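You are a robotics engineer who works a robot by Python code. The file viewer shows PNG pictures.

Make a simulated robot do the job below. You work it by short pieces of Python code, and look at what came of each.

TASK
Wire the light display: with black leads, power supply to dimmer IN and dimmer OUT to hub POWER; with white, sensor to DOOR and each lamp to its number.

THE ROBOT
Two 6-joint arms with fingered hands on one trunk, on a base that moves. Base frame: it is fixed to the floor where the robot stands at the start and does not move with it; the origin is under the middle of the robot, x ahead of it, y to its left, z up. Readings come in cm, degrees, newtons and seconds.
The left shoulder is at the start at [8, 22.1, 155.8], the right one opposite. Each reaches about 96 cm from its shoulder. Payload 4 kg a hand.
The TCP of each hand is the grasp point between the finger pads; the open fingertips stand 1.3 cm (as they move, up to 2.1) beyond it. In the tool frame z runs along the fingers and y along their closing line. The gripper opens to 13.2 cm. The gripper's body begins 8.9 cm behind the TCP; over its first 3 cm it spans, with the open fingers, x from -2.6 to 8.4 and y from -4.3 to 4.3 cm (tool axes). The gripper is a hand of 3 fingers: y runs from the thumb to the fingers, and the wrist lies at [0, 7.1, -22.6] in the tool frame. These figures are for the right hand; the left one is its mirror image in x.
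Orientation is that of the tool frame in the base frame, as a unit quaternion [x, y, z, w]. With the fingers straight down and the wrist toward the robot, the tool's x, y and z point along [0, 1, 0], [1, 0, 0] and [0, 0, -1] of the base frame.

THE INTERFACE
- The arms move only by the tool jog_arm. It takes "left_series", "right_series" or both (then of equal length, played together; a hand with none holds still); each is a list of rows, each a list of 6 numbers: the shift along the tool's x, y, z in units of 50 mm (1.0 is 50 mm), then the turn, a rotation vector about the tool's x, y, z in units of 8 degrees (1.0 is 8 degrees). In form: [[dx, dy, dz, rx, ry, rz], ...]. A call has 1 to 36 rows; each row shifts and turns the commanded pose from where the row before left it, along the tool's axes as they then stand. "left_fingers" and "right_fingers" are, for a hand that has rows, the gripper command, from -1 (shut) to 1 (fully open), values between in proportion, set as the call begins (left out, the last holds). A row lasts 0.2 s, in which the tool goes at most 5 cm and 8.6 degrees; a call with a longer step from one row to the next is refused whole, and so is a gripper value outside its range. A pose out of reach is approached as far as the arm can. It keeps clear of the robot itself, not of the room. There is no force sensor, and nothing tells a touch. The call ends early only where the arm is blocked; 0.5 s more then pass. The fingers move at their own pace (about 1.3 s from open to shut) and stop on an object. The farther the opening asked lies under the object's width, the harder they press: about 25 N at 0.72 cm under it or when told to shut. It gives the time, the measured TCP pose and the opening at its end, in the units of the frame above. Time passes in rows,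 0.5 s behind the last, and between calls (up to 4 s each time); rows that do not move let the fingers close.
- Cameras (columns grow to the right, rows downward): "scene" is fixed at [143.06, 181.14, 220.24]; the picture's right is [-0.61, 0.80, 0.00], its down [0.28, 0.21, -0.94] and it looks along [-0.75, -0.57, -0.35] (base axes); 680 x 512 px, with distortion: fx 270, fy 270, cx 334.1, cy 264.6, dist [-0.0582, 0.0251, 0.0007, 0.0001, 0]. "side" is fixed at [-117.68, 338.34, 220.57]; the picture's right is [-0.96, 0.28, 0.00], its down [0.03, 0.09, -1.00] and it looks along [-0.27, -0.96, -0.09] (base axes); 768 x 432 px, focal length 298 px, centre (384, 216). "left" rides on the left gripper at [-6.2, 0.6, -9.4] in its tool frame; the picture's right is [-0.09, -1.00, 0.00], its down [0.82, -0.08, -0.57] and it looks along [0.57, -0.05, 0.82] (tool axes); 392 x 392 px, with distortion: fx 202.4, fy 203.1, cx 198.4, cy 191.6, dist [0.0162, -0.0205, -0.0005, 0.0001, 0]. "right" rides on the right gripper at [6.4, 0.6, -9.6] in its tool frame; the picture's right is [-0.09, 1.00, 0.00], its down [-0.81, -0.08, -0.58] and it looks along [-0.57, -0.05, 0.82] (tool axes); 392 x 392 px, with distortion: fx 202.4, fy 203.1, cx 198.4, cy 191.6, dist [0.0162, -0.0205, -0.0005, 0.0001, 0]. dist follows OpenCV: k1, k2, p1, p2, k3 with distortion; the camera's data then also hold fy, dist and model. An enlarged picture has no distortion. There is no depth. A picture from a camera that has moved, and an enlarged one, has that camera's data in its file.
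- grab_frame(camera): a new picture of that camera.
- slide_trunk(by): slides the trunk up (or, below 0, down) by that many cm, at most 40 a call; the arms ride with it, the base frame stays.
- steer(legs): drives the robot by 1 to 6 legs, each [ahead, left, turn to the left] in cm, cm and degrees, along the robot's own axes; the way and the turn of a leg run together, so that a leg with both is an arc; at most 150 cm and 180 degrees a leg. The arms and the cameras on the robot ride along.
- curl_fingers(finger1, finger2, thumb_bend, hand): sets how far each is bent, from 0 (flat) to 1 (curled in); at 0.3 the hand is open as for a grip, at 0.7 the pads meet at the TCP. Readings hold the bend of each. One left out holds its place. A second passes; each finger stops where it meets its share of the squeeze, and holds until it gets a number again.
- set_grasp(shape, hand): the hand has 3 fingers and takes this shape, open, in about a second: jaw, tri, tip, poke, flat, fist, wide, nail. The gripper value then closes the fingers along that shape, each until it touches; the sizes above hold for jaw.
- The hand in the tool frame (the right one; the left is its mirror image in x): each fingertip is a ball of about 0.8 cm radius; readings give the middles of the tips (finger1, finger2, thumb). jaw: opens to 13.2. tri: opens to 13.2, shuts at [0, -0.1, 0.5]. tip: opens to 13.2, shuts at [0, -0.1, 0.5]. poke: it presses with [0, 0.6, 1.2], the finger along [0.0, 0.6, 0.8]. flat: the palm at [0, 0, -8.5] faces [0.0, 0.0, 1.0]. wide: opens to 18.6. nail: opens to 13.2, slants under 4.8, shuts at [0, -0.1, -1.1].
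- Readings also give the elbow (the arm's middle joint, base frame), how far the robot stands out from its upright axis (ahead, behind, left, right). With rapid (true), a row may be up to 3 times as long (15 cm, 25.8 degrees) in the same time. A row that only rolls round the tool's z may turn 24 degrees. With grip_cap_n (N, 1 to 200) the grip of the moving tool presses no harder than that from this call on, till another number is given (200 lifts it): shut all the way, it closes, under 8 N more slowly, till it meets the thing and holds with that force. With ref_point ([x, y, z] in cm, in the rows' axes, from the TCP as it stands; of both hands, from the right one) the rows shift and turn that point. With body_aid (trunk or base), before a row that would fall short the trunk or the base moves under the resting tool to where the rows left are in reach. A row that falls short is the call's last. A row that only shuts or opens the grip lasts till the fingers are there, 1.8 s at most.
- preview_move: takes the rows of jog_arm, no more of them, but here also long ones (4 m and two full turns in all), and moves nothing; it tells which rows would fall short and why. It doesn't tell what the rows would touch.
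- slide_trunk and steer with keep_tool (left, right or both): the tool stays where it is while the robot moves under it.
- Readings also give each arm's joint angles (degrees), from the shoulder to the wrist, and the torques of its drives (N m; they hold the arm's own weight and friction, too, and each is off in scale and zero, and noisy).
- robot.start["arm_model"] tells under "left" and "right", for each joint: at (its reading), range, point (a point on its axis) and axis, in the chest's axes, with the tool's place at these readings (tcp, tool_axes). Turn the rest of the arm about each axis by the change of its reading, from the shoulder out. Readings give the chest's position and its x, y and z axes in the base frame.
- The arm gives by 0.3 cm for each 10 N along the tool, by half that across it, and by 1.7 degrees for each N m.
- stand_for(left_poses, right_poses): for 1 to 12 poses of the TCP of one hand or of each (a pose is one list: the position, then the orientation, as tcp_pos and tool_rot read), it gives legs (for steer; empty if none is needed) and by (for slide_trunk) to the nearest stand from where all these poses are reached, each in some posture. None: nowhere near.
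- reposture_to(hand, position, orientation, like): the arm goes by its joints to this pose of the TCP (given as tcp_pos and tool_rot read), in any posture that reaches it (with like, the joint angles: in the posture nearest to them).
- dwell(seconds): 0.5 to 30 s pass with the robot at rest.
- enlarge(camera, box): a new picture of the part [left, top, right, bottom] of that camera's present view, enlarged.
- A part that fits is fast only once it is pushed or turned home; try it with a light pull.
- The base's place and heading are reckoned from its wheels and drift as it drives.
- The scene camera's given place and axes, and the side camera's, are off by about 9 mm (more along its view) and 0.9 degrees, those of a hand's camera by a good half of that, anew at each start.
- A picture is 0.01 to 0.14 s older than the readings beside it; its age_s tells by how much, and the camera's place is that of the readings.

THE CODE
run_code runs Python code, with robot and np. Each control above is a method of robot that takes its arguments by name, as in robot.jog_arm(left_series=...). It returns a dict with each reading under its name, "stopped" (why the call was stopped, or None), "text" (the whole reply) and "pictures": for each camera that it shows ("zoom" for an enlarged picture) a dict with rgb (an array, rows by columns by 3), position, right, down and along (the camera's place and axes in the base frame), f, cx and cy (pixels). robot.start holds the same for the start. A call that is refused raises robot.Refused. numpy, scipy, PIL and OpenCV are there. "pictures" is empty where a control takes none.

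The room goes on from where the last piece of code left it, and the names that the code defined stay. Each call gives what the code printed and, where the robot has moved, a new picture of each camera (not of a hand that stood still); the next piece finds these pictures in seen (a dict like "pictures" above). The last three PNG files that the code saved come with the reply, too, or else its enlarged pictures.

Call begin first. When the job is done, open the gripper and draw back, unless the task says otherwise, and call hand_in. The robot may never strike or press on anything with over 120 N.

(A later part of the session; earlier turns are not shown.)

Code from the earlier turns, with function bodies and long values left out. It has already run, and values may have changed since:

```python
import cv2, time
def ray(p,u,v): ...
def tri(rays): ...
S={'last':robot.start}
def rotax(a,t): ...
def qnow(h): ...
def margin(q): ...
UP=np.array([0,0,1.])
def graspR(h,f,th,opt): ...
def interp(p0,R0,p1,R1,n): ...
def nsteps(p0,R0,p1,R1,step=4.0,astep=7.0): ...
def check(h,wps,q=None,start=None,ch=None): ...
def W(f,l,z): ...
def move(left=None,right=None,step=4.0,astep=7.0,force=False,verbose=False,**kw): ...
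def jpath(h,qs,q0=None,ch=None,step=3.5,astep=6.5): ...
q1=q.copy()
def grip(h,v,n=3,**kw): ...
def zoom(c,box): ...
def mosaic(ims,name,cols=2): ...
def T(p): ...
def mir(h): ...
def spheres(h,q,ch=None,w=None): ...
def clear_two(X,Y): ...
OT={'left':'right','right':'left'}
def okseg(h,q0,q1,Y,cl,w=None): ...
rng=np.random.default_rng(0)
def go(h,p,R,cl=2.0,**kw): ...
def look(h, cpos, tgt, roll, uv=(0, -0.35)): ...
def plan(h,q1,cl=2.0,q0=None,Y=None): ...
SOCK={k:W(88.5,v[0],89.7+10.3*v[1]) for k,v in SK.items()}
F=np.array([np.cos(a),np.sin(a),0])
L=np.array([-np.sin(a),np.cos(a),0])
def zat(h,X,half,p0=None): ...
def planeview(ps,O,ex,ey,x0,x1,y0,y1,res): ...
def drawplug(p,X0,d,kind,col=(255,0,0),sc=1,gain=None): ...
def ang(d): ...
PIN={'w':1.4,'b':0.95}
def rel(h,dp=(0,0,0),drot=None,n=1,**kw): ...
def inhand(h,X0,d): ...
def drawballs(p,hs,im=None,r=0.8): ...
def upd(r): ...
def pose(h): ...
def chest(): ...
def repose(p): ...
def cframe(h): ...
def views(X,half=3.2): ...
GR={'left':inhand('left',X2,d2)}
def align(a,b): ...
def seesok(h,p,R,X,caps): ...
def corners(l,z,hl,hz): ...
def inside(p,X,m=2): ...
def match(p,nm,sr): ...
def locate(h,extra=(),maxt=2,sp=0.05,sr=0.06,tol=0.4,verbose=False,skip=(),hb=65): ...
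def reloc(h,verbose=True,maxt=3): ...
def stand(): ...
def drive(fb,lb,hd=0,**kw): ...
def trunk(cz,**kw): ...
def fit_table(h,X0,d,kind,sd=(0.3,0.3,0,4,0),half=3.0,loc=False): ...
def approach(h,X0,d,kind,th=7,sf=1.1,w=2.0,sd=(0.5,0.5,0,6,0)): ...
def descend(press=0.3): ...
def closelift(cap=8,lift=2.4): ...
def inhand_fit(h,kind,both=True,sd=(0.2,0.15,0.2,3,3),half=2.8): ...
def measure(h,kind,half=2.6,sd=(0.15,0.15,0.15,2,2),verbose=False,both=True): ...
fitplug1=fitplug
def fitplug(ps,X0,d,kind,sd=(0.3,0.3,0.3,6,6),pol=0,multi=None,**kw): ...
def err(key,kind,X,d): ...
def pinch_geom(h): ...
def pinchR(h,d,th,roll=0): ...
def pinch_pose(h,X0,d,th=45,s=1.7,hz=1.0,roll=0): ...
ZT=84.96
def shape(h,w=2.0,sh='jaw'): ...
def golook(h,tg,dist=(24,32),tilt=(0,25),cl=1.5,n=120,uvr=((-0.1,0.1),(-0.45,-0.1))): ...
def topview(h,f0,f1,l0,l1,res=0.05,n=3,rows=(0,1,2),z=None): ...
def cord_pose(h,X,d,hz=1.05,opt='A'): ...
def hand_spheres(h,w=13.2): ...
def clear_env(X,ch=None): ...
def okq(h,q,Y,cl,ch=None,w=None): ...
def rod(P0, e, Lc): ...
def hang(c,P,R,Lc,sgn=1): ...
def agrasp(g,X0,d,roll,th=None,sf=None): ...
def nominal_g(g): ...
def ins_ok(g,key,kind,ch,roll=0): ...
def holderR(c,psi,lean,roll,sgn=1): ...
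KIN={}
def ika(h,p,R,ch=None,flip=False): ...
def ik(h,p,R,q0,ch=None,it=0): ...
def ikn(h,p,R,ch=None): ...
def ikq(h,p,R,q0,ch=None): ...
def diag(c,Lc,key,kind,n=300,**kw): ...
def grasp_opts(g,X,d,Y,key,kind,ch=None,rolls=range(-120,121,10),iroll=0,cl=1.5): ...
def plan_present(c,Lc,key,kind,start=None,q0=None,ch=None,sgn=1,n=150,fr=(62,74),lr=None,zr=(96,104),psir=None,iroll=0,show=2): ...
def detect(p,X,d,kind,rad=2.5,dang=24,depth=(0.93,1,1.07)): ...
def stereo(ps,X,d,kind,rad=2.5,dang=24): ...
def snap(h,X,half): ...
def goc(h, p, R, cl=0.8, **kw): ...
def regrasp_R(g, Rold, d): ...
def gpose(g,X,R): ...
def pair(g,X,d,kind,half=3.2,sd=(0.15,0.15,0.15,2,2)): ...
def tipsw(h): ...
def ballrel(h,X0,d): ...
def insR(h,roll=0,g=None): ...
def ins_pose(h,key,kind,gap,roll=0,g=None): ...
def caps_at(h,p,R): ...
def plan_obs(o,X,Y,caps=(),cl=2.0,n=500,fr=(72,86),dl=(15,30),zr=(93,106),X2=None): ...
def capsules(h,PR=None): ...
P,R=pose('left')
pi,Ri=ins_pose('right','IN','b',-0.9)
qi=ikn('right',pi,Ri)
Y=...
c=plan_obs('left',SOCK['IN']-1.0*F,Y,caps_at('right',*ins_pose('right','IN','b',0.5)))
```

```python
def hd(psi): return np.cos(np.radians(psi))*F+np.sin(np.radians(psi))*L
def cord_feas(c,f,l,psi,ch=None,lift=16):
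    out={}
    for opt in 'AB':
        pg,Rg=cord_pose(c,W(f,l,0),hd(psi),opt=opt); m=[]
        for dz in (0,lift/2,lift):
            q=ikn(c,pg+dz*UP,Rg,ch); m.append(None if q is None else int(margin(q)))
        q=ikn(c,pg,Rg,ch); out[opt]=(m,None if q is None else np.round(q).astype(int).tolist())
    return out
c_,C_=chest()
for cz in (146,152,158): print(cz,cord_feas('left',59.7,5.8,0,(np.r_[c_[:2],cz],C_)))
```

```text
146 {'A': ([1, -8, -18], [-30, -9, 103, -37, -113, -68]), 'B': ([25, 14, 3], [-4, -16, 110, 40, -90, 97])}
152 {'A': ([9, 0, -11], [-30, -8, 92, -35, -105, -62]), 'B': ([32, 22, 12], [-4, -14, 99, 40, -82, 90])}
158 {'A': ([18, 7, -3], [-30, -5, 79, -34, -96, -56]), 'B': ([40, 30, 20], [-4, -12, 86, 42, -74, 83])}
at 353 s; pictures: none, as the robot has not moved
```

```python
def cord_find(c,X,d,kind,half=2.6):
    # lateral position of the cord near X, from the own camera (assumes height X[2])
    z=zat(c,X,half); l=np.cross(UP,d); im=planeview([z],X,l,d,-1.3,1.3,-1.6,1.6,0.02).astype(np.float32).mean(2)
    best=(-1e9,0,0)
    for a_ in np.arange(-25,26,2.5):
        M=np.float32([[1,np.tan(np.radians(a_)),-np.tan(np.radians(a_))*80],[0,1,0]]); pr=np.median(cv2.warpAffine(im,M,(130,160),flags=cv2.WARP_INVERSE_MAP|cv2.INTER_LINEAR,borderMode=cv2.BORDER_REPLICATE),0)
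        k=np.r_[-np.ones(8)/16,np.zeros(3),np.ones(15)/15,np.zeros(3),-np.ones(8)/16]; s=np.convolve(pr,k,'valid')*(1 if kind=='w' else -1); i=s.argmax()
        if s[i]>best[0]: best=(s[i],(i+18)*0.02-1.3,a_)
    return X+l*best[1],rotax(UP,np.radians(best[2]))@d,best[0],z
def cord_down(c,f,l,psi,kind,opt='A',zc=0.25,w=1.6):
    X=W(f,l,ZT+zc); d=hd(psi); pg,Rg=cord_pose(c,X,d,opt=opt); shape(c,w,'nail')
    goc(c,pg+4*UP,Rg,0.5)
    X1,d1,s,z=cord_find(c,X,d,kind); print('cord',T(X1),ang(d1)[0].round(0),round(s))
    pg,Rg=cord_pose(c,X1,d1,opt=opt)
    move(**{c:[(pg+1.0*UP,Rg),(pg+0.4*UP,Rg),(pg-0.35*UP,Rg)]},step=1.0); print('tips z',T(tipsw(c))[:,2]-ZT)
    return zat(c,X1+0.5*UP,3.5)
def cord_lift(c,cap=5,lift=3.3):
    r=grip(c,-1,n=4,grip_cap_n=cap); a_=np.array(r[c+'_fingertips'])[:,1]
    r=rel(c,lift*UP,n=6); print('tips y',a_,np.array(r[c+'_fingertips'])[:,1]); return zat(c,pose(c)[0],4)
trunk(152)
i1=cord_down('left',59.7,5.8,0,'b',zc=0.6)
i2=cord_lift('left')
mosaic([i1,i2],'a.png')
```

```text
cord [59.7   6.04 85.56] -0.0 50
tips z [0.96 0.89 1.1 ]
tips y [ 0.44  0.54 -1.18] [ 0.41  0.54 -1.06]
at 367 s; pictures: scene, right, left, side, a.png
```

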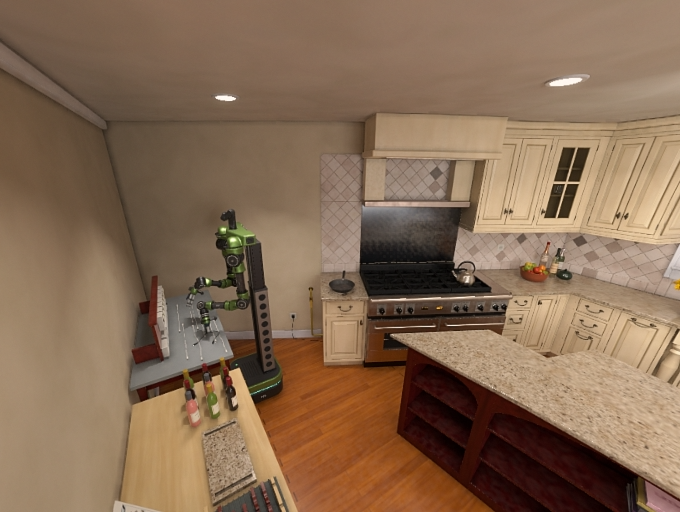

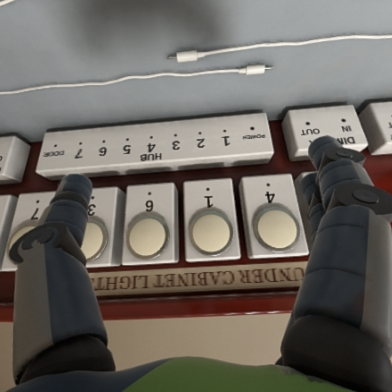

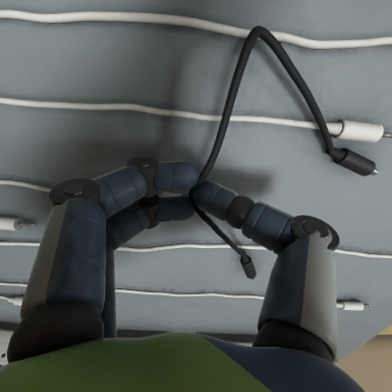

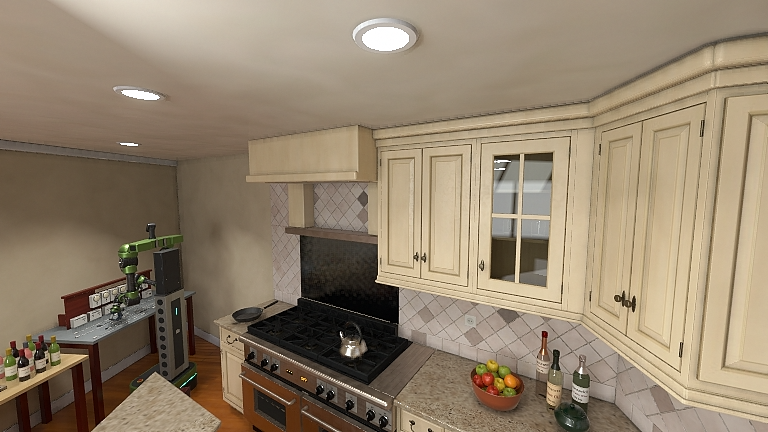

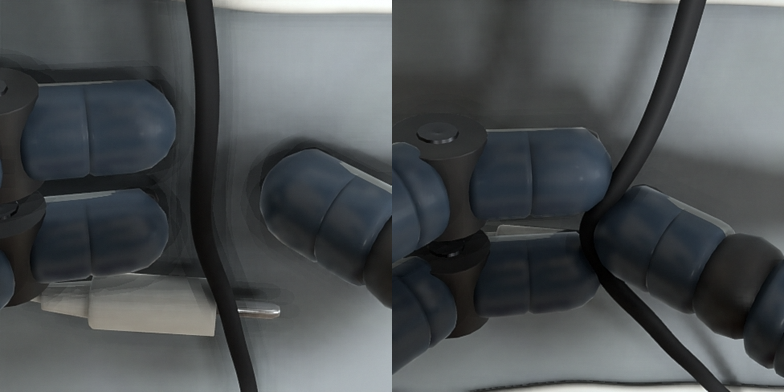

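```python
P,R=pose('left')
w=[(P+4*UP,holderR('left',0,12,0)),(W(65,4,102.5),holderR('left',-15,28,0))]; print(check('left',w))
r=move(left=w,step=1.5,astep=4); print(r['left_fingertips'])
def watch(g,X,dist=(20,27),cl=2.5,n=400,azr=None):
    Y=spheres(OT[g],qnow(OT[g])); Y=np.vstack([Y,np.r_[X,4],np.r_[X+5*UP,4],np.r_[X-4*UP,4]]); q0=qnow(g); out=[]; sg=1 if g=='left' else -1
    azr=azr or (sg*70,sg*125)
    for k in range(n):
        az=rng.uniform(*sorted(azr)); el=np.radians(rng.uniform(10,40)); cp=X+rng.uniform(*dist)*(np.cos(el)*hd(az)+np.sin(el)*UP)
        p,R=look(g,cp,X,rng.uniform(-25,25),(0,rng.uniform(-0.4,-0.2))); q=ikn(g,p,R)
        if q is not None and margin(q)>6 and q[4]<-18 and okq(g,q,Y,cl): out.append((np.abs(q-q0).max()*0.2-min(margin(q),25),p,R))
    for _,p,R in sorted(out,key=lambda x:x[0])[:5]:
        try: return go(g,p,R,1.0)
        except RuntimeError as e: print(e)
    raise RuntimeError('no view')
watch('right',W(70,5,93))
upd(robot.dwell(seconds=1)); pl=cframe('left'); pr=cframe('right')
```

```text
{'margin': 6.8, 'jump': np.float64(5.5), 'err': 0, 'q5': np.float64(97.0), 'q': array([-35.3, -17.3, 126. , -47.3, -97. , -69.6])}
[[-1.17, 0.41, -1.01], [1.22, 0.54, -1.06], [-0.01, -1.06, -1.21]]
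at 378 s; pictures: scene, right, left, side
```

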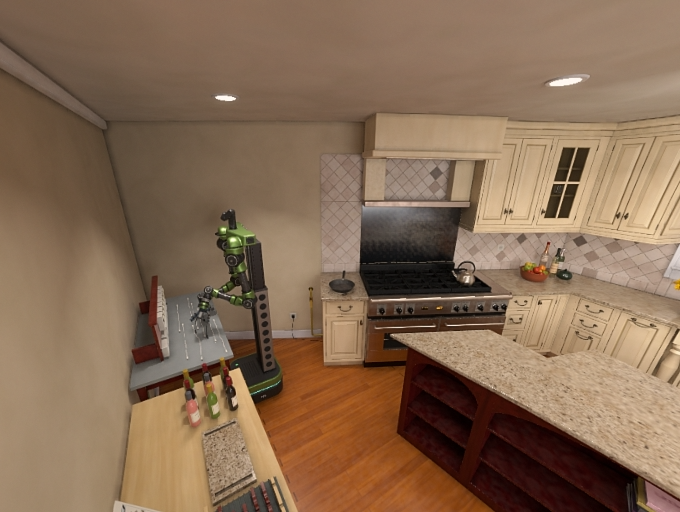

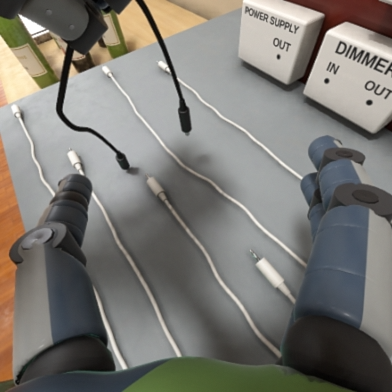

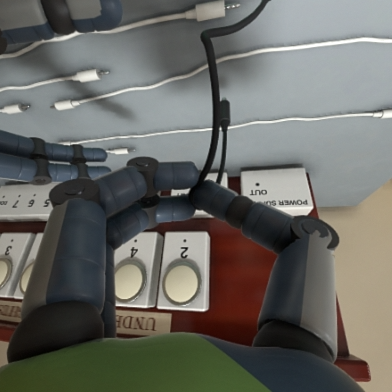

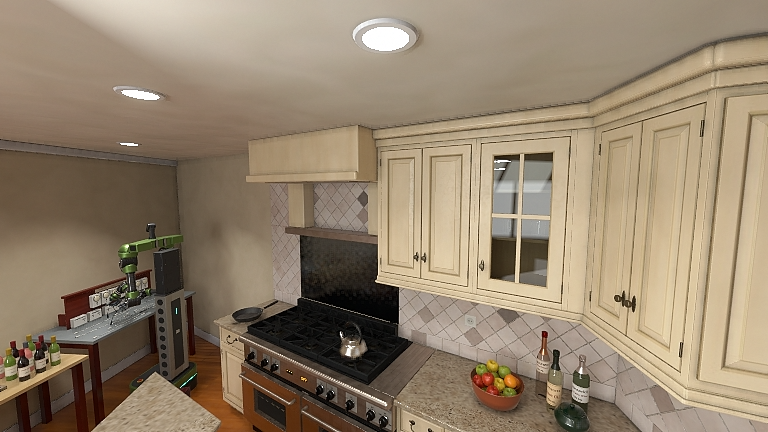

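```python
def clicks(lf,lr,rf,rr,kind):
    pl=cframe('left'); pr=cframe('right')
    Xa,e=tri([ray(pl,*lf),ray(pr,*rf)]); Xb,e2=tri([ray(pl,*lr),ray(pr,*rr)]); d=(Xa-Xb)/np.linalg.norm(Xa-Xb); Cn=(Xa+Xb)/2
    print('clicks',T(Cn),ang(d),'len',np.linalg.norm(Xa-Xb).round(1),e.round(2),e2.round(2))
    vs=[snap(h,Cn,4) for h in ('left','right')]
    for z in vs: repose(z)
    X,d,s=stereo(vs,Cn+1.3*d,d,kind,rad=1.0,dang=16); return X,d,vs
GN=(np.array([-1.87,-0.22,1.16]),np.array([-0.88,-0.14,0.45]))
def nominal_g(g): return GN[0]*mir(g),GN[1]*mir(g)/np.linalg.norm(GN[1])
def agrasp(g,X0,d,roll,th=None,sf=None):
    gp,gd=nominal_g(g); R0=rotax(d,np.radians(roll))@graspR(g,d,25,'A'); R=align(R0@gd,d)@R0; return X0-R@gp,R
def gopts(g,X,d,key,kind,show=5,cl=1.2):
    o=grasp_opts(g,X,d,spheres(OT[g],qnow(OT[g])),key,kind,rolls=range(-180,180,10),cl=cl)
    for x in o[:show]: print(round(x[0]),x[1],'z',T(x[3][:,2]),np.round(x[4]),x[5:])
    return o
X1,d1,vs=clicks((225,101),(225,126),(186,130),(183,108),'b')
o=gopts('right',X1,d1,'IN','b')
mosaic([drawplug(z,X1,d1,'b') for z in vs],'a.png')
```

```text
clicks [68.95  6.06 92.08] [137.56 -87.  ] len 3.1 [0.14 0.14] [0.06 0.06]
stereo det [0.67, 0.87] miss [0.01 0.01] fit [68.96  6.02 90.85] [ 14.65 -88.97] 0.7 vs pred [ 0.05 -0.09  0.06]
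at 378 s; pictures: a.png
```

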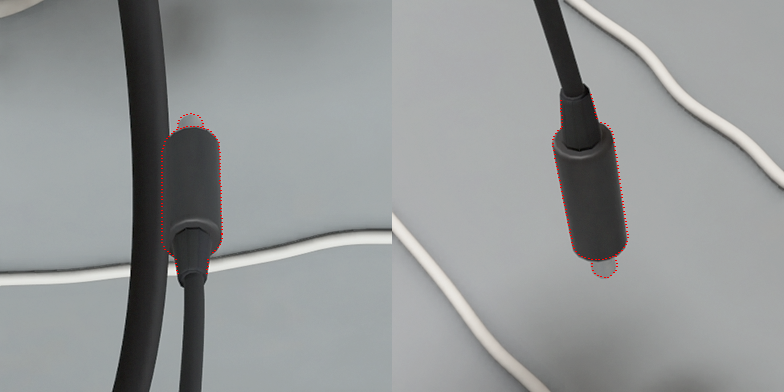

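```python
def why(g,X,d):
    Y=spheres(OT[g],qnow(OT[g]))
    for ro in range(-180,180,15):
        p,R=agrasp(g,X,d,ro); q=ikn(g,p,R)
        if q is None: continue
        Xs=spheres(g,q,None,3.5); print(ro,T(R[:,2]),np.round(q),'m %d env %.1f two %.1f'%(margin(q),clear_env(Xs),clear_two(Xs,Y)))
why('right',X1,d1)
def represent(c,X,d,key,kind,n=250,dyaw=(-110,110),df=(-4,8),dl=(-10,10),dz=(-2,3),dlean=(-10,30),show=3,iroll=0):
    g=OT[c]; P0,R0=pose(c); q0=qnow(c); out=[]; a_=R0@(np.array([-1.,0,0])*mir(c)); a_[2]=0; a_/=np.linalg.norm(a_)
    for k in range(n):
        yw=rng.uniform(*dyaw); Rz=rotax(UP,np.radians(yw)); ln=rng.uniform(*dlean); R=Rz@rotax(np.cross(a_,UP),np.radians(ln))@R0; P=P0+W(rng.uniform(*df),rng.uniform(*dl),rng.uniform(*dz))
        q,e=ik(c,P,R,q0)
        if e>0 or margin(q)<4 or q[4]>-15: continue
        Y=spheres(c,q,None,0.5)
        if clear_env(Y)<2: continue
        X2=P+Rz@(X-P0); d2=Rz@d
        if T(X2)[0]>80: continue
        o=grasp_opts(g,X2,d2,Y,key,kind,rolls=range(-180,180,20),cl=2.0,iroll=iroll)
        if not o: continue
        ck=check(c,[(P,R)])
        if ck['margin']<1 or ck['err']>0.1 or ck['q5']<12: continue
        out.append((o[0][0]-3*len(o)+0.5*np.linalg.norm(P-P0)+0.05*abs(yw)+0.2*abs(ln)+max(0,10-ck['margin']),P,R,X2,d2,o[0],(int(yw),int(ln))))
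    out.sort(key=lambda x:x[0])
    for x in out[:show]: print('present %.0f'%x[0],T(x[1]),x[6],'plug',T(x[3]),'z',T(x[5][3][:,2]),x[5][5:])
    return out
pp=represent('left',X1,d1,'IN','b')
```

```text
-180 [ 0.88  0.17 -0.43] [-52.  -8.  87.  14. -14.  85.] m 54 env 3.2 two -0.2
-165 [ 0.9  -0.06 -0.44] [-60.  -4.  82. -51. -23. 158.] m 14 env 1.4 two -0.9
-150 [ 0.85 -0.29 -0.44] [-65.   3.  75. -65. -39. 180.] m -7 env 0.3 two -0.8
-135 [ 0.75 -0.5  -0.44] [ -68.   12.   63.  -70.  -53. -168.] m 3 env -1.7 two -0.7
-120 [ 0.59 -0.67 -0.44] [ -68.   23.   47.  -71.  -65. -157.] m 15 env 0.7 two -0.1
90 [-0.16  0.88 -0.45] [ -20.   27.   42.   50. -109.  -26.] m 5 env 3.6 two 2.1
105 [ 0.07  0.89 -0.45] [ -20.   15.   60.   59. -102.  -13.] m 13 env 6.2 two 0.6
120 [ 0.3   0.84 -0.44] [-21.   6.  72.  64. -89.  -2.] m 25 env 5.0 two -1.0
135 [ 0.51  0.74 -0.44] [-25.  -2.  81.  66. -72.   6.] m 42 env 4.3 two -2.5
150 [ 0.68  0.58 -0.44] [-33.  -7.  86.  66. -52.  16.] m 58 env 5.0 two -1.5
165 [ 0.81  0.39 -0.43] [-42. -10.  88.  59. -31.  32.] m 56 env 4.5 two -1.0
present 38 [ 61.48   1.88 101.54] (-76, -4) plug [64.25 -1.61 89.95] z [ 0.53  0.71 -0.46] (np.float64(4.1), 27, 139)
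present 42 [ 67.43   6.45 101.87] (-48, 6) plug [71.53  4.7  90.29] z [ 0.42  0.79 -0.45] (np.float64(2.7), 24, 133)
present 43 [ 69.71  10.42 100.47] (-53, -4) plug [73.62  8.27 88.88] z [ 0.21  0.86 -0.46] (np.float64(4.1), 15, 124)
at 378 s; pictures: none, as the robot has not moved
```

```python
def refit(g,X,d,kind,rad=2.5,half=5):
    vs=[snap(h,X-1.3*d,half) for h in (g,OT[g])]
    for z in vs: repose(z)
    X,d,s=stereo(vs,X,d,kind,rad=rad,dang=20); return X,d,vs
x=pp[0]; c2=clear_two(spheres('left',ikn('left',x[1],x[2]),None,0.5),spheres('right',qnow('right'))); print(c2)
if c2<3: rel('right',-8*L+2*UP,n=3)
r=move(left=[(x[1],x[2])],step=1.5,astep=4)
pg,Rg=x[5][2],x[5][3]; shape('right',4.0); goc('right',pg-8*Rg[:,2],Rg); upd(robot.dwell(seconds=1))
X1,d1,vs=refit('right',x[3],x[4],'b')
o=gopts('right',X1,d1,'IN','b',3)
mosaic([drawplug(z,X1,d1,'b') for z in vs],'a.png')
```

```text
3.2270927791374167
stereo det [0.67, 0.46] miss [0.06 0.06] fit [64.09 -1.74 89.9 ] [-106.88  -89.5 ] 0.57 vs pred [-0.17 -0.13 -0.04]
38 10 z [ 0.46  0.76 -0.46] [-14. -10.  88.  64. -86.   0.] (np.float64(4.5), 20, 136)
40 20 z [ 0.58  0.67 -0.46] [-18. -15.  92.  66. -73.   6.] (np.float64(3.8), 34, 142)
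45 30 z [ 0.69  0.56 -0.46] [-24. -19.  95.  67. -58.  11.] (np.float64(3.2), 38, 149)
at 387 s; pictures: scene, right, left, side, a.png
```

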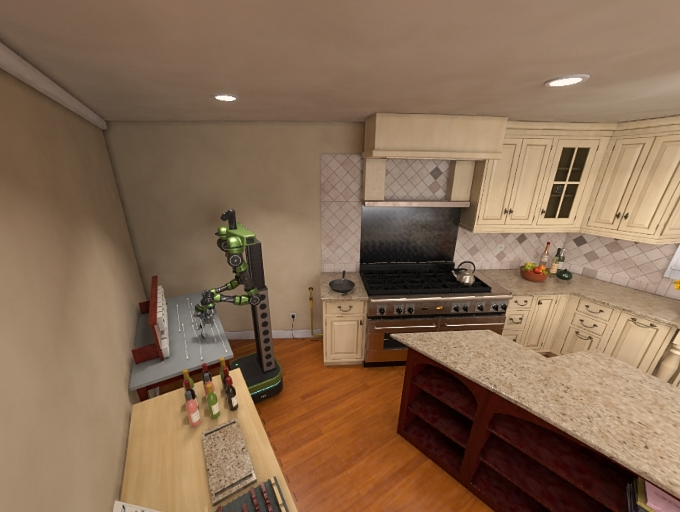

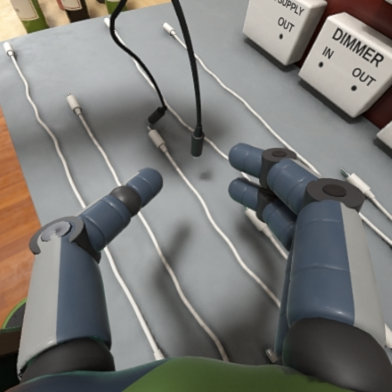

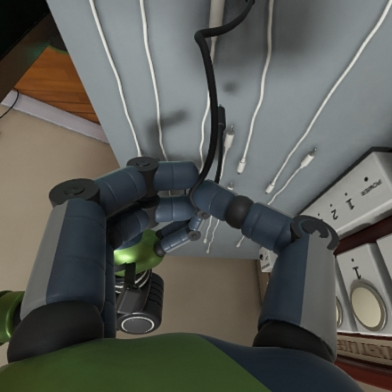

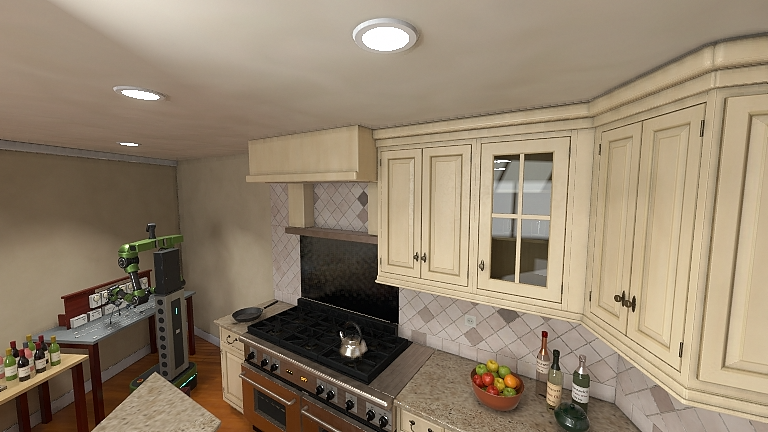

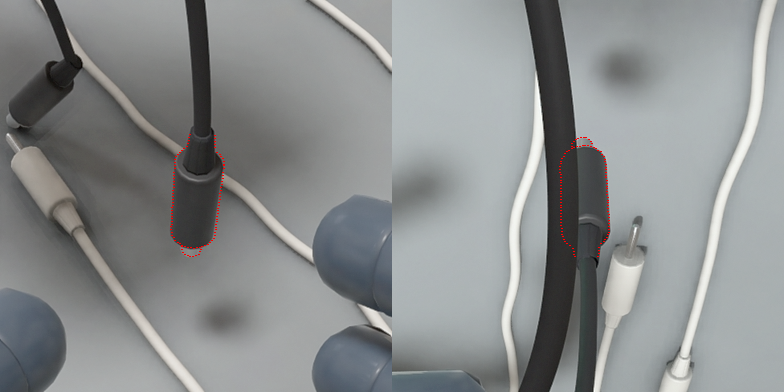

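```python
def seat(g,X,d,Rg,kind,cap=12,w=2.6):
    shape(g,w); Rg=regrasp_R(g,Rg,d); pg=gpose(g,X,Rg)
    goc(g,pg-3.5*Rg[:,2],Rg,0.3); move(**{g:[(pg,Rg)]},step=1.2)
    for it in range(3):
        X,d,s,vs=pair(g,X,d,kind,sd=(0.15,0.12,0.15,2,2)); gi=inhand(g,X,d); e=gi[0]-nominal_g(g)[0]; print('seat err',e,'dir',gi[1],round(s,2))
        if np.abs(e*[1,0.5,1]).max()<0.13 or it==2: break
        Rg=regrasp_R(g,pose(g)[1],d); move(**{g:[(gpose(g,X,Rg),Rg)]})
    return X,d,[drawplug(z,X,d,kind) for z in vs]
def shut(g,X,d,kind,cap=12):
    r=grip(g,-1,n=4,grip_cap_n=cap); print(r[g+'_width'],r[g+'_fingertips'])
    X,d,s,vs=pair(g,X,d,kind,sd=(0.15,0.15,0.15,4,4)); GR[g]=inhand(g,X,d); print('held',*GR[g],round(s,2),ballrel(g,X,d).ravel())
    return X,d,[drawplug(z,X,d,kind) for z in vs]
X1,d1,im1=seat('right',X1,d1,o[1][3],'b')
X1,d1,im2=shut('right',X1,d1,'b')
mosaic(im1+im2,'a.png')
```

```text
seat err [0.05 0.12 0.14] dir [-0.87 -0.13  0.47] 0.61
seat err [ 0.07 -0.05  0.02] dir [-0.89 -0.14  0.43] 0.54
0.23 [[1.21, 0.52, 0.4], [-1.19, 1.19, 0.62], [-0.05, -0.9, 0.24]]
held [-1.54 -0.03  1.31] [-0.89  0.02  0.46] 0.52 [-0.6   1.23  0.46 -2.85  0.61 -0.46 -1.83 -0.83  0.25]
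at 395 s; pictures: scene, right, side, a.png
```

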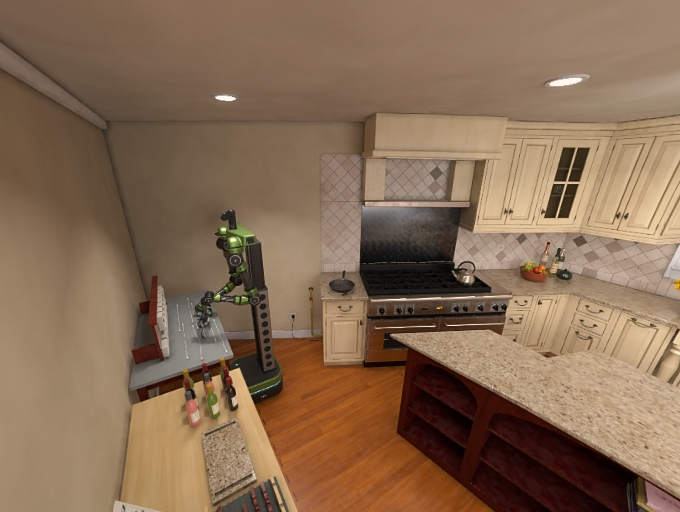

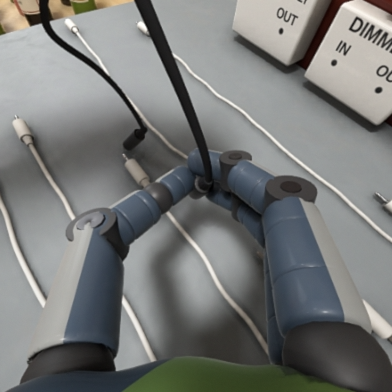

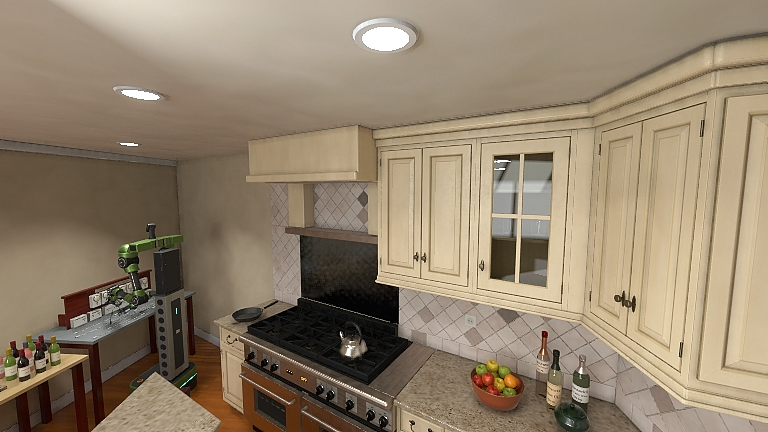

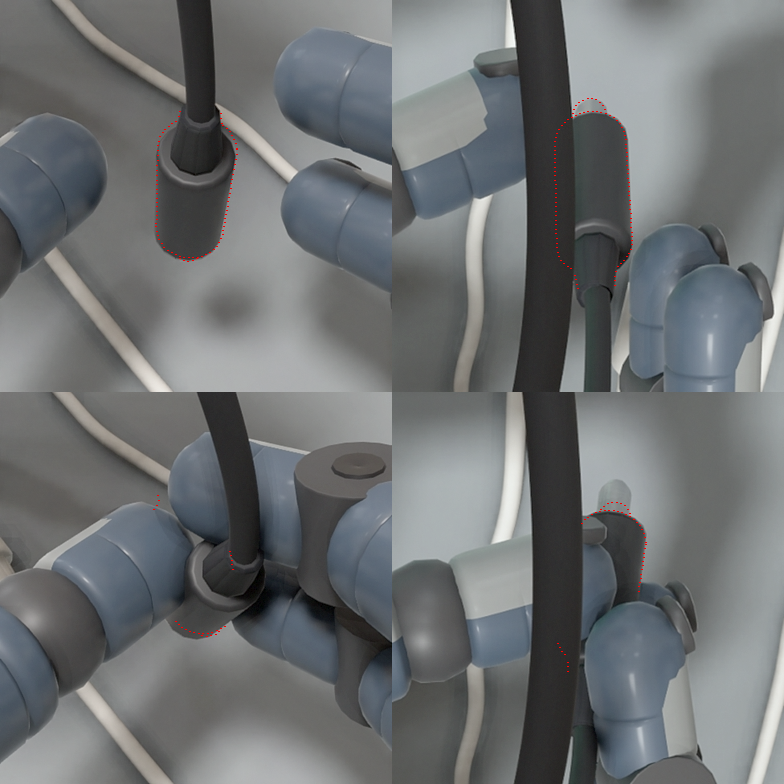

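```python
def widefit(g,kind,cands,half=3.0):
    P,R=pose(g); X=P+R@cands[0][0]; vs=[snap(k,X-1.0*(R@cands[0][1]),half) for k in (g,OT[g])]
    for z in vs: repose(z)
    P,R=pose(g); res=[]
    for gp,gd in cands: res.append(fitplug1(vs,P+R@gp,R@gd,kind,sd=(0.15,0.12,0.12,5,5),pol=-1 if kind=='b' else 0,iters=12,N=400))
    res.sort(key=lambda x:-x[2]); X,d,s=fitplug(vs,res[0][0],res[0][1],kind,sd=(0.08,0.08,0.08,2,2),pol=-1 if kind=='b' else 0)
    GR[g]=inhand(g,X,d); print('held',*GR[g],round(s,2),[round(x[2],2) for x in res[:5]],ballrel(g,X,d).ravel()); return X,d,[drawplug(z,X,d,kind) for z in vs]
def pinch_cands(g,ths=(25,40,55,70),ss=(1.2,1.7),yaws=(0,12)):
    ft=np.array(S['last'][g+'_fingertips']); Ff,Tb=ft[1],ft[2]; w=Ff-Tb; w/=np.linalg.norm(w); z=np.array([0,0,1.]); z-=w*(z@w); z/=np.linalg.norm(z)
    m=np.array([-1.,0,0])*mir(g); m=m-w*(m@w)-z*(m@z); m/=np.linalg.norm(m); out=[]
    for th in ths:
        for s in ss:
            for yw in yaws:
                d=np.cos(np.radians(th))*m+np.sin(np.radians(th))*z; d=d+np.tan(np.radians(yw))*w; d/=np.linalg.norm(d); out.append(((Ff+Tb)/2+s*d,d))
    return out
X1,d1,ims=widefit('right','b',pinch_cands('right')); mosaic(ims,'a.png')
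```

```text
held [-1.62 -0.28  1.17] [-0.63 -0.32  0.7 ] 0.51 [np.float64(0.52), np.float64(0.52), np.float64(0.51), np.float64(0.51), np.float64(0.47)] [-1.13  1.11 -0.35 -2.59 -0.57 -1.48 -1.45 -1.27 -0.13]
at 400 s; pictures: a.png
```

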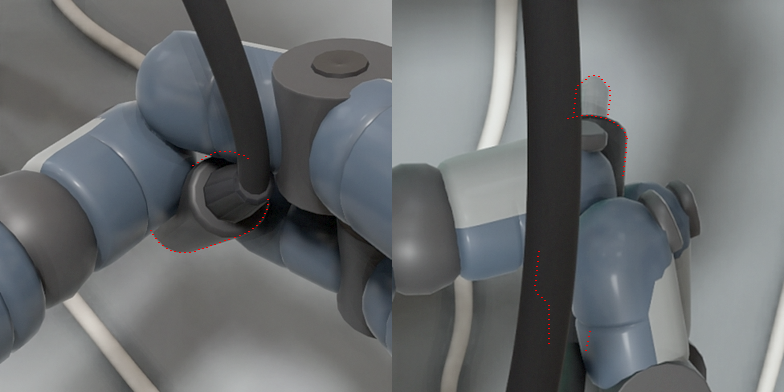

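```python
ims=[]
for k in range(2):
    r=upd(robot.dwell(seconds=4)); print(r['right_width'],r['right_fingertips'],r['right_bend'])
    ims+=[zat(h,X1-1.2*d1,2.8) for h in('right','left')]
mosaic([drawballs(z,['right']) for z in ims],'a.png')
```

```text
0.03 [[1.14, 0.41, 0.31], [-1.13, 0.42, 0.44], [-0.02, -0.28, 0.14]] [0.72, 0.72, 0.74]
0.03 [[1.14, 0.41, 0.31], [-1.13, 0.42, 0.44], [-0.02, -0.28, 0.14]] [0.72, 0.72, 0.74]
at 409 s; pictures: scene, side, a.png
```

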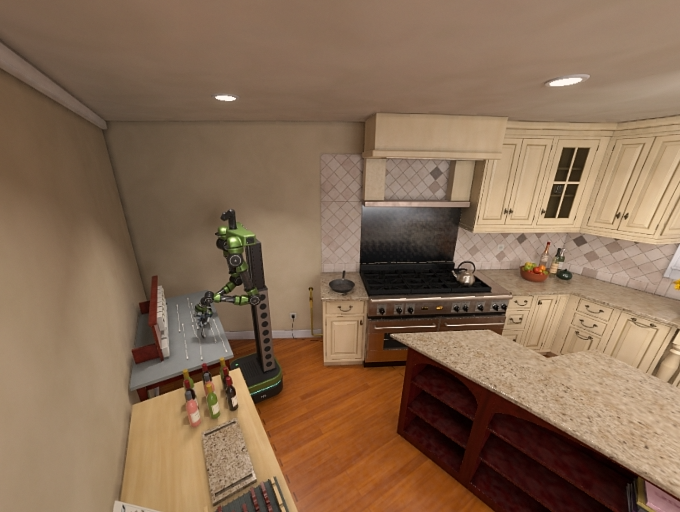

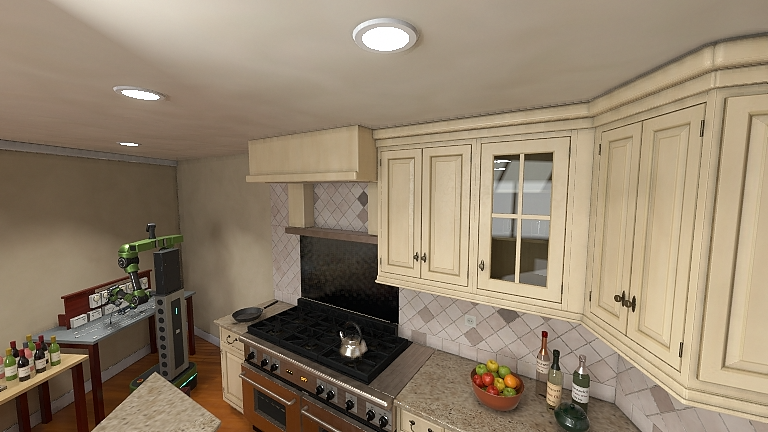

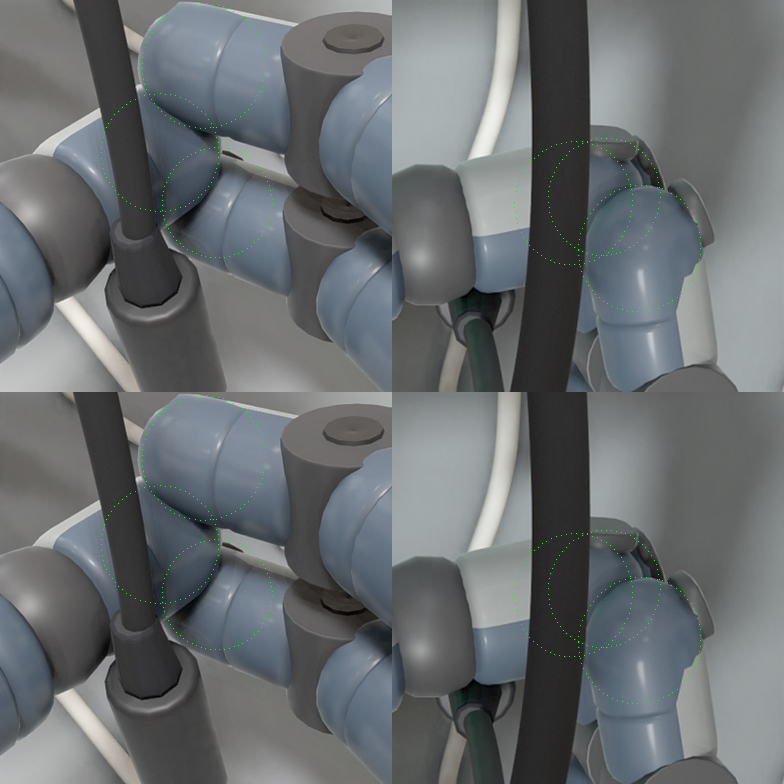

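```python
r=grip('right',-0.1,n=3); P,R=pose('right'); r=rel('right',-9*R[:,2],n=5); upd(robot.dwell(seconds=2))
X1,d1,vs=refit('right',W(64.1,-1.7,89.9),-UP+0.01*F,'b')
YP=0.38; SB=1.65
def tripod(g,X0,d,az,th=60,sb=None,yoff=0):
    # az: horizontal heading of the fingers (deg); plug axis through the groove, th = angle of the axis to tool x
    sb=SB if sb is None else sb; a_=hd(az); a_=a_-d*(a_@d); a_/=np.linalg.norm(a_); t=np.radians(th)
    z=np.sin(t)*d+np.cos(t)*a_; cam=np.cos(t)*d-np.sin(t)*a_; x=cam*mir(g)[0]; R=np.stack([x,np.cross(z,x),z],1)
    return X0-sb*d-R@np.array([0,YP+yoff,0.47]),R
def why3(g,X,d,th,ch=None):
    Y=spheres(OT[g],qnow(OT[g]))
    for az in range(-180,180,20):
        p,R=tripod(g,X,d,az,th); q=ikn(g,p,R,ch)
        if q is None: continue
        Xs=spheres(g,q,ch,3.0); print(az,np.round(q),'m %d env %.1f two %.1f'%(margin(q),clear_env(Xs),clear_two(Xs,Y)))
why3('right',X1,d1,58)
def insR3(g,roll,gd=np.array([0,0,1.])):
    R0=rotax(F,np.radians(roll*(1 if g=='right' else -1)))@graspR(g,F,90,'B'); return align(R0@gd,F)@R0
for ro in (-30,0,30):
    R=insR3('right',-ro); p=SOCK['IN']-R@np.array([0,YP,0.47+SB])
    for cz in (152,140,128):
        ch=(np.r_[chest()[0][:2],cz],chest()[1]); q=ikn('right',p,R,ch); print(ro,cz,'wrist z',(p+R@KIN['right']['wt'])[2].round(1),None if q is None else (np.round(q),clear_env(spheres('right',q,ch,0.5),ch).round(1)))
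mosaic([drawplug(z,X1,d1,'b') for z in vs],'a.png')
```

```text
stereo det [0.74, 0.62] miss [0.01 0.01] fit [63.34 -0.83 89.03] [-43.03 -84.51] 0.63 vs pred [-0.76  0.87 -0.87]
-180 [-29.  17.  69.  44. -90. 127.] m 25 env 4.2 two 0.9
-160 [-32.  24.  59.  41. -99. 114.] m 15 env 4.3 two -0.2
-140 [ -37.   30.   49.   35. -107.  100.] m 8 env 4.2 two -1.1
-120 [ -42.   34.   41.   26. -113.   86.] m 2 env 4.2 two -1.4
-100 [ -46.   35.   38.   16. -118.   71.] m -3 env 4.2 two -4.7
-80 [ -51.   32.   42.    3. -124.   55.] m -8 env 4.1 two -5.3
-60 [ -56.   27.   51.  -12. -128.   36.] m -12 env 4.0 two -5.3
-40 [ -60.   20.   61.  -27. -127.   15.] m -12 env 2.0 two -3.1
-20 [ -62.   12.   72.  -41. -122.   -5.] m -6 env -0.7 two -2.4
0 [ -64.    4.   82.  -50. -111.  -23.] m 3 env 0.1 two -1.6
20 [-62.  -3.  91. -54. -96. -39.] m 18 env 0.9 two -0.5
40 [-58.  -9.  97. -54. -78. -55.] m 37 env 2.1 two 0.7
60 [-50. -13. 102. -47. -58. -76.] m 45 env 3.2 two 1.3
80 [ -41.  -14.  103.  -26.  -42. -109.] m 44 env 3.9 two 2.0
100 [ -33.  -11.  101.    7.  -40. -152.] m 19 env 4.0 two 2.5
120 [-27.  -5.  96.  30. -51. 175.] m -3 env 4.1 two 3.0
140 [-26.   2.  89.  40. -65. 156.] m 16 env 4.1 two 2.7
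160 [-26.  10.  80.  44. -78. 141.] m 31 env 4.2 two 1.9
-30 152 wrist z 86.2 None
-30 140 wrist z 86.2 (array([ -38.,   15.,   49., -178.,  -45.,  -68.]), np.float64(-4.4))
-30 128 wrist z 86.2 (array([ -38.,    7.,   81., -177.,  -21.,  -69.]), np.float64(-4.4))
0 152 wrist z 89.6 None
0 140 wrist z 89.6 (array([-37.,  10.,  62., 168., -18., -78.]), np.float64(-1.0))
0 128 wrist z 89.6 (array([-37.,   5.,  89.,  45.,  -5.,  45.]), np.float64(-1.0))
30 152 wrist z 92.9 None
30 140 wrist z 92.9 (array([-38.,   9.,  70.,  -9.,  -7.,  75.]), np.float64(0.6))
30 128 wrist z 92.9 (array([-38.,   6.,  93.,  -2., -28.,  69.]), np.float64(0.6))
at 415 s; pictures: scene, right, side, a.png
```

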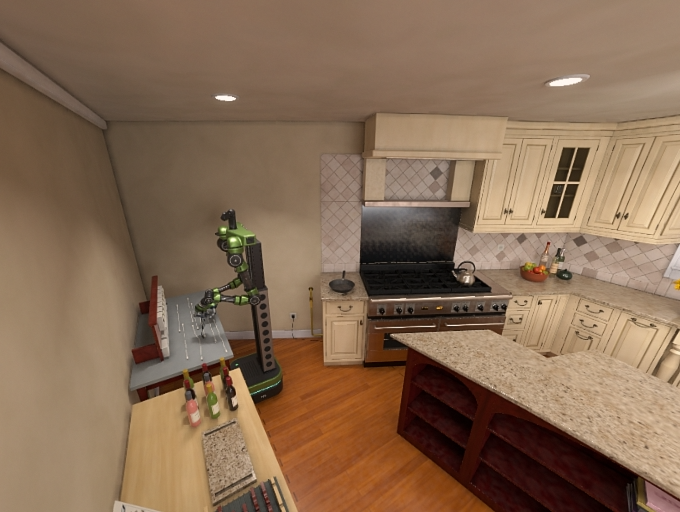

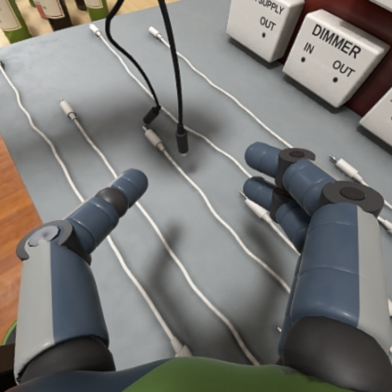

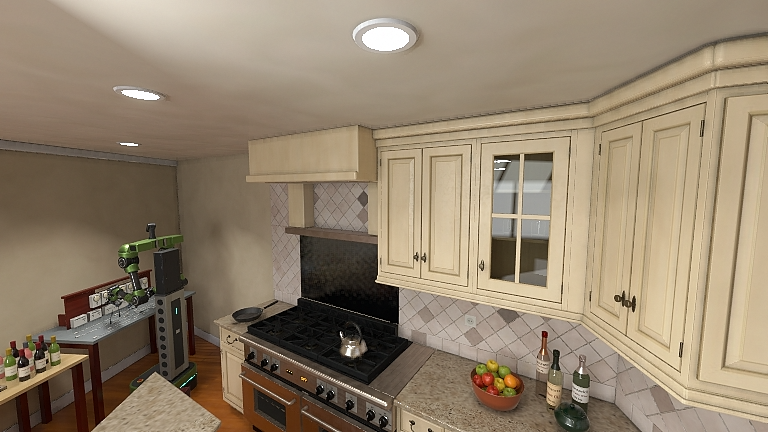

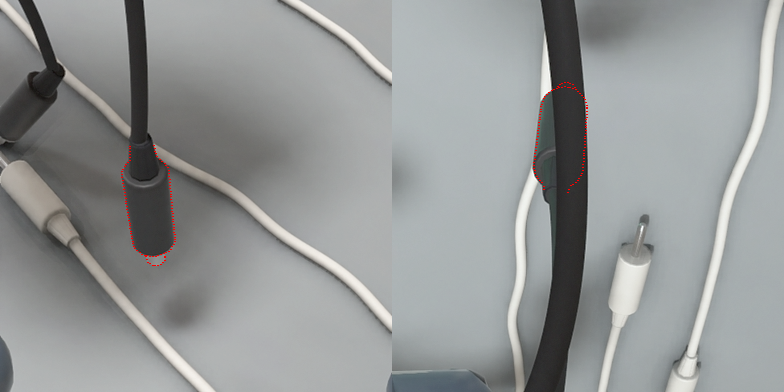

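```python
OBST=[]
def others(h):
    Y=spheres(OT[h],qnow(OT[h])); return np.vstack([Y]+[np.atleast_2d(o) for o in OBST])
def plan(h,q1,cl=2.0,q0=None,Y=None):
    q0=qnow(h) if q0 is None else q0
    if Y is None: Y=others(h)
    X0_=spheres(h,q0); X1_=spheres(h,q1)
    if not okq(h,q1,Y,cl): raise RuntimeError('goal not clear %s env %.1f two %.1f'%(q1,clear_env(X1_),clear_two(X1_,Y)))
    c0=min(cl,clear_env(X0_)-0.2)
    if okseg(h,q0,q1,Y,c0): return [q1]
    sc=np.array([20,15,20,30,20,30]); good=[]
    for s in np.linspace(0.3,2.2,700):
        qm=(q0+q1)/2+rng.normal(size=6)*sc*s
        if okq(h,qm,Y,cl):
            a_=okseg(h,q0,qm,Y,c0); b_=okseg(h,qm,q1,Y,cl)
            if a_ and b_: return [qm,q1]
            if a_ or b_: good.append((qm,a_))
    A=[g for g,a_ in good if a_][:25]; B=[g for g,a_ in good if not a_][:25]
    for qa,qb in sorted(((a_,b_) for a_ in A for b_ in B),key=lambda t:np.abs(t[0]-t[1]).max())[:150]:
        if okseg(h,qa,qb,Y,cl): return [qa,qb,q1]
    raise RuntimeError('no path')
def goc(h,p,R,cl=0.8,**kw):
    P0,R0=pose(h); Y=others(h); q=qnow(h); ok=True; p=np.asarray(p,float); c0=min(cl,clear_env(spheres(h,q))-0.2)
    for a_,b_ in interp(P0,R0,p,R,nsteps(P0,R0,p,R,2,5)):
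        q2,e=ik(h,a_,b_,q)
        if e>0 or np.abs(q2-q).max()>20 or not okq(h,q2,Y,c0): ok=False; break
        q=q2
    return move(**{h:[(p,R)]},**kw) if ok else go(h,p,R,cl,**kw)
def cordobst(c,X,d,r=1.3):
    a_=X-3.6*d; b_=pose(c)[0]; return [np.r_[X+d*t,r] for t in(1,-1,-3)]+[np.r_[a_+(b_-a_)*t,r] for t in(0.2,0.45,0.7)]
def curl(h,f=None,t=None):
    kw={}
    if f is not None: kw.update(finger1=float(f),finger2=float(f))
    if t is not None: kw['thumb_bend']=float(t)
    return upd(robot.curl_fingers(hand=h,**kw))
shape('right',3.0)
pg,Rg=tripod('right',X1,d1,75,55,yoff=-1.0)
OBST=cordobst('left',X1,d1); back=-hd(75)
goc('right',pg+7*back,Rg,1.0); OBST=[]
r=curl('right',0.68,0.52); print(r['right_fingertips'],r['right_bend'],r['right_width'])
X1,d1,vs=refit('right',X1,d1,'b',rad=1.5,half=4)
mosaic([drawplug(z,X1,d1,'b') for z in vs],'a.png')
```

```text
[[1.21, 1.2, 0.5], [-1.17, 1.22, 0.63], [-0.09, -3.68, 0.48]] [0.67, 0.68, 0.53] 3.68
stereo det [0.78, 0.58] miss [0.03 0.03] fit [63.41 -0.85 89.12] [-52.67 -84.04] 0.71 vs pred [ 0.07 -0.02  0.1 ]
at 427 s; pictures: scene, right, side, a.png
```

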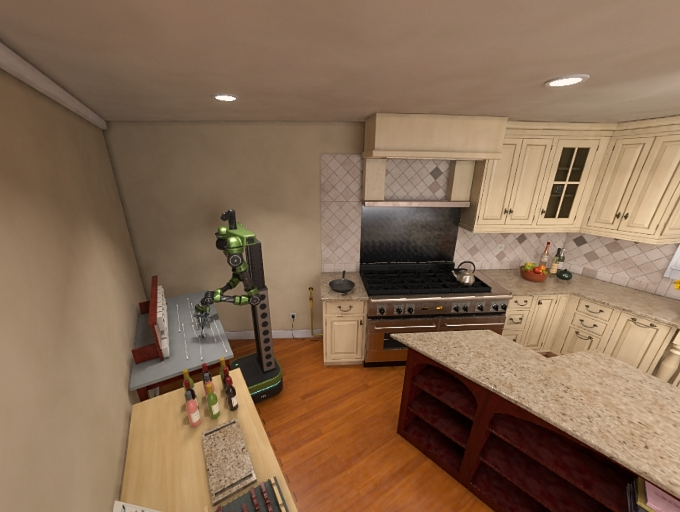

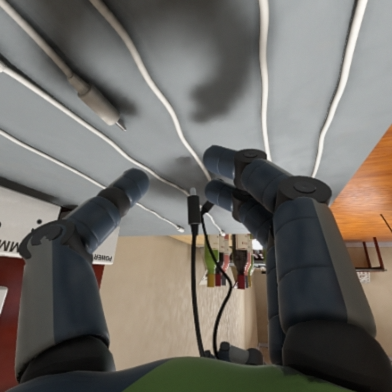

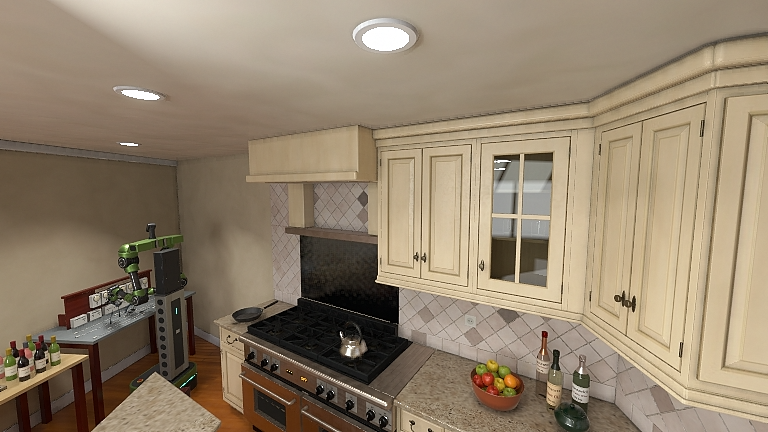

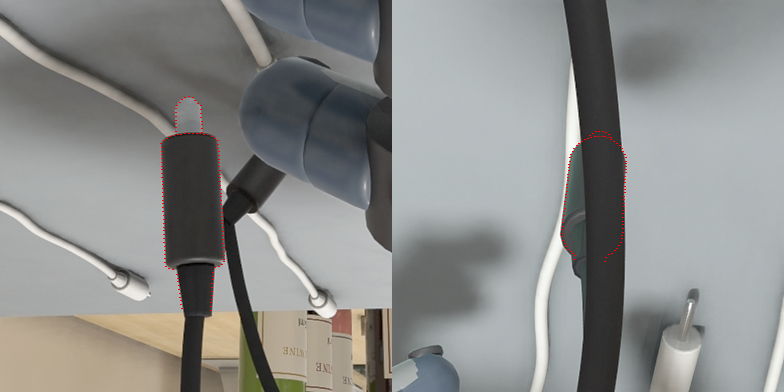

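```python
pg,Rg=tripod('right',X1,d1,75,55,yoff=-1.0); pg2,_=tripod('right',X1,d1,75,55,yoff=-0.3)
move(right=[(pg,Rg)],step=1.5); move(right=[(pg2,Rg)],step=0.4)
X1,d1,s,vs=pair('right',X1,d1,'b'); print(inhand('right',X1,d1),ballrel('right',X1,d1).ravel())
ims=[drawplug(z,X1,d1,'b') for z in vs]; Cn=X1-1.5*d1
r=curl('right',t=0.76); print(r['right_fingertips'],r['right_bend'])
for k in range(2):
    ims+=[zat(h,Cn,3) for h in('right','left')]
    r=upd(robot.dwell(seconds=4)); print(r['right_fingertips'],r['right_bend'],r['time'])
mosaic(ims[::2]+ims[1::2],'a.png',3)
```

```text
(array([ 0.89, -0.11,  1.8 ]), array([ 0.58, -0.01,  0.82])) [-2.21 -1.24 -1.09 -0.9  -1.32  0.98 -1.59  3.59  0.03]
[[1.19, 1.26, 0.6], [-1.2, 1.23, 0.53], [0.05, -0.76, 0.19]] [0.67, 0.67, 0.74]
[[1.24, 0.69, 0.37], [-1.17, 1.04, 0.52], [-0.07, -0.17, 0.1]] [0.71, 0.69, 0.75] 435.2
[[1.24, 0.69, 0.37], [-1.17, 1.41, 0.45], [-0.07, -0.17, 0.1]] [0.71, 0.66, 0.75] 440.1
at 440 s; pictures: scene, right, side, a.png
```

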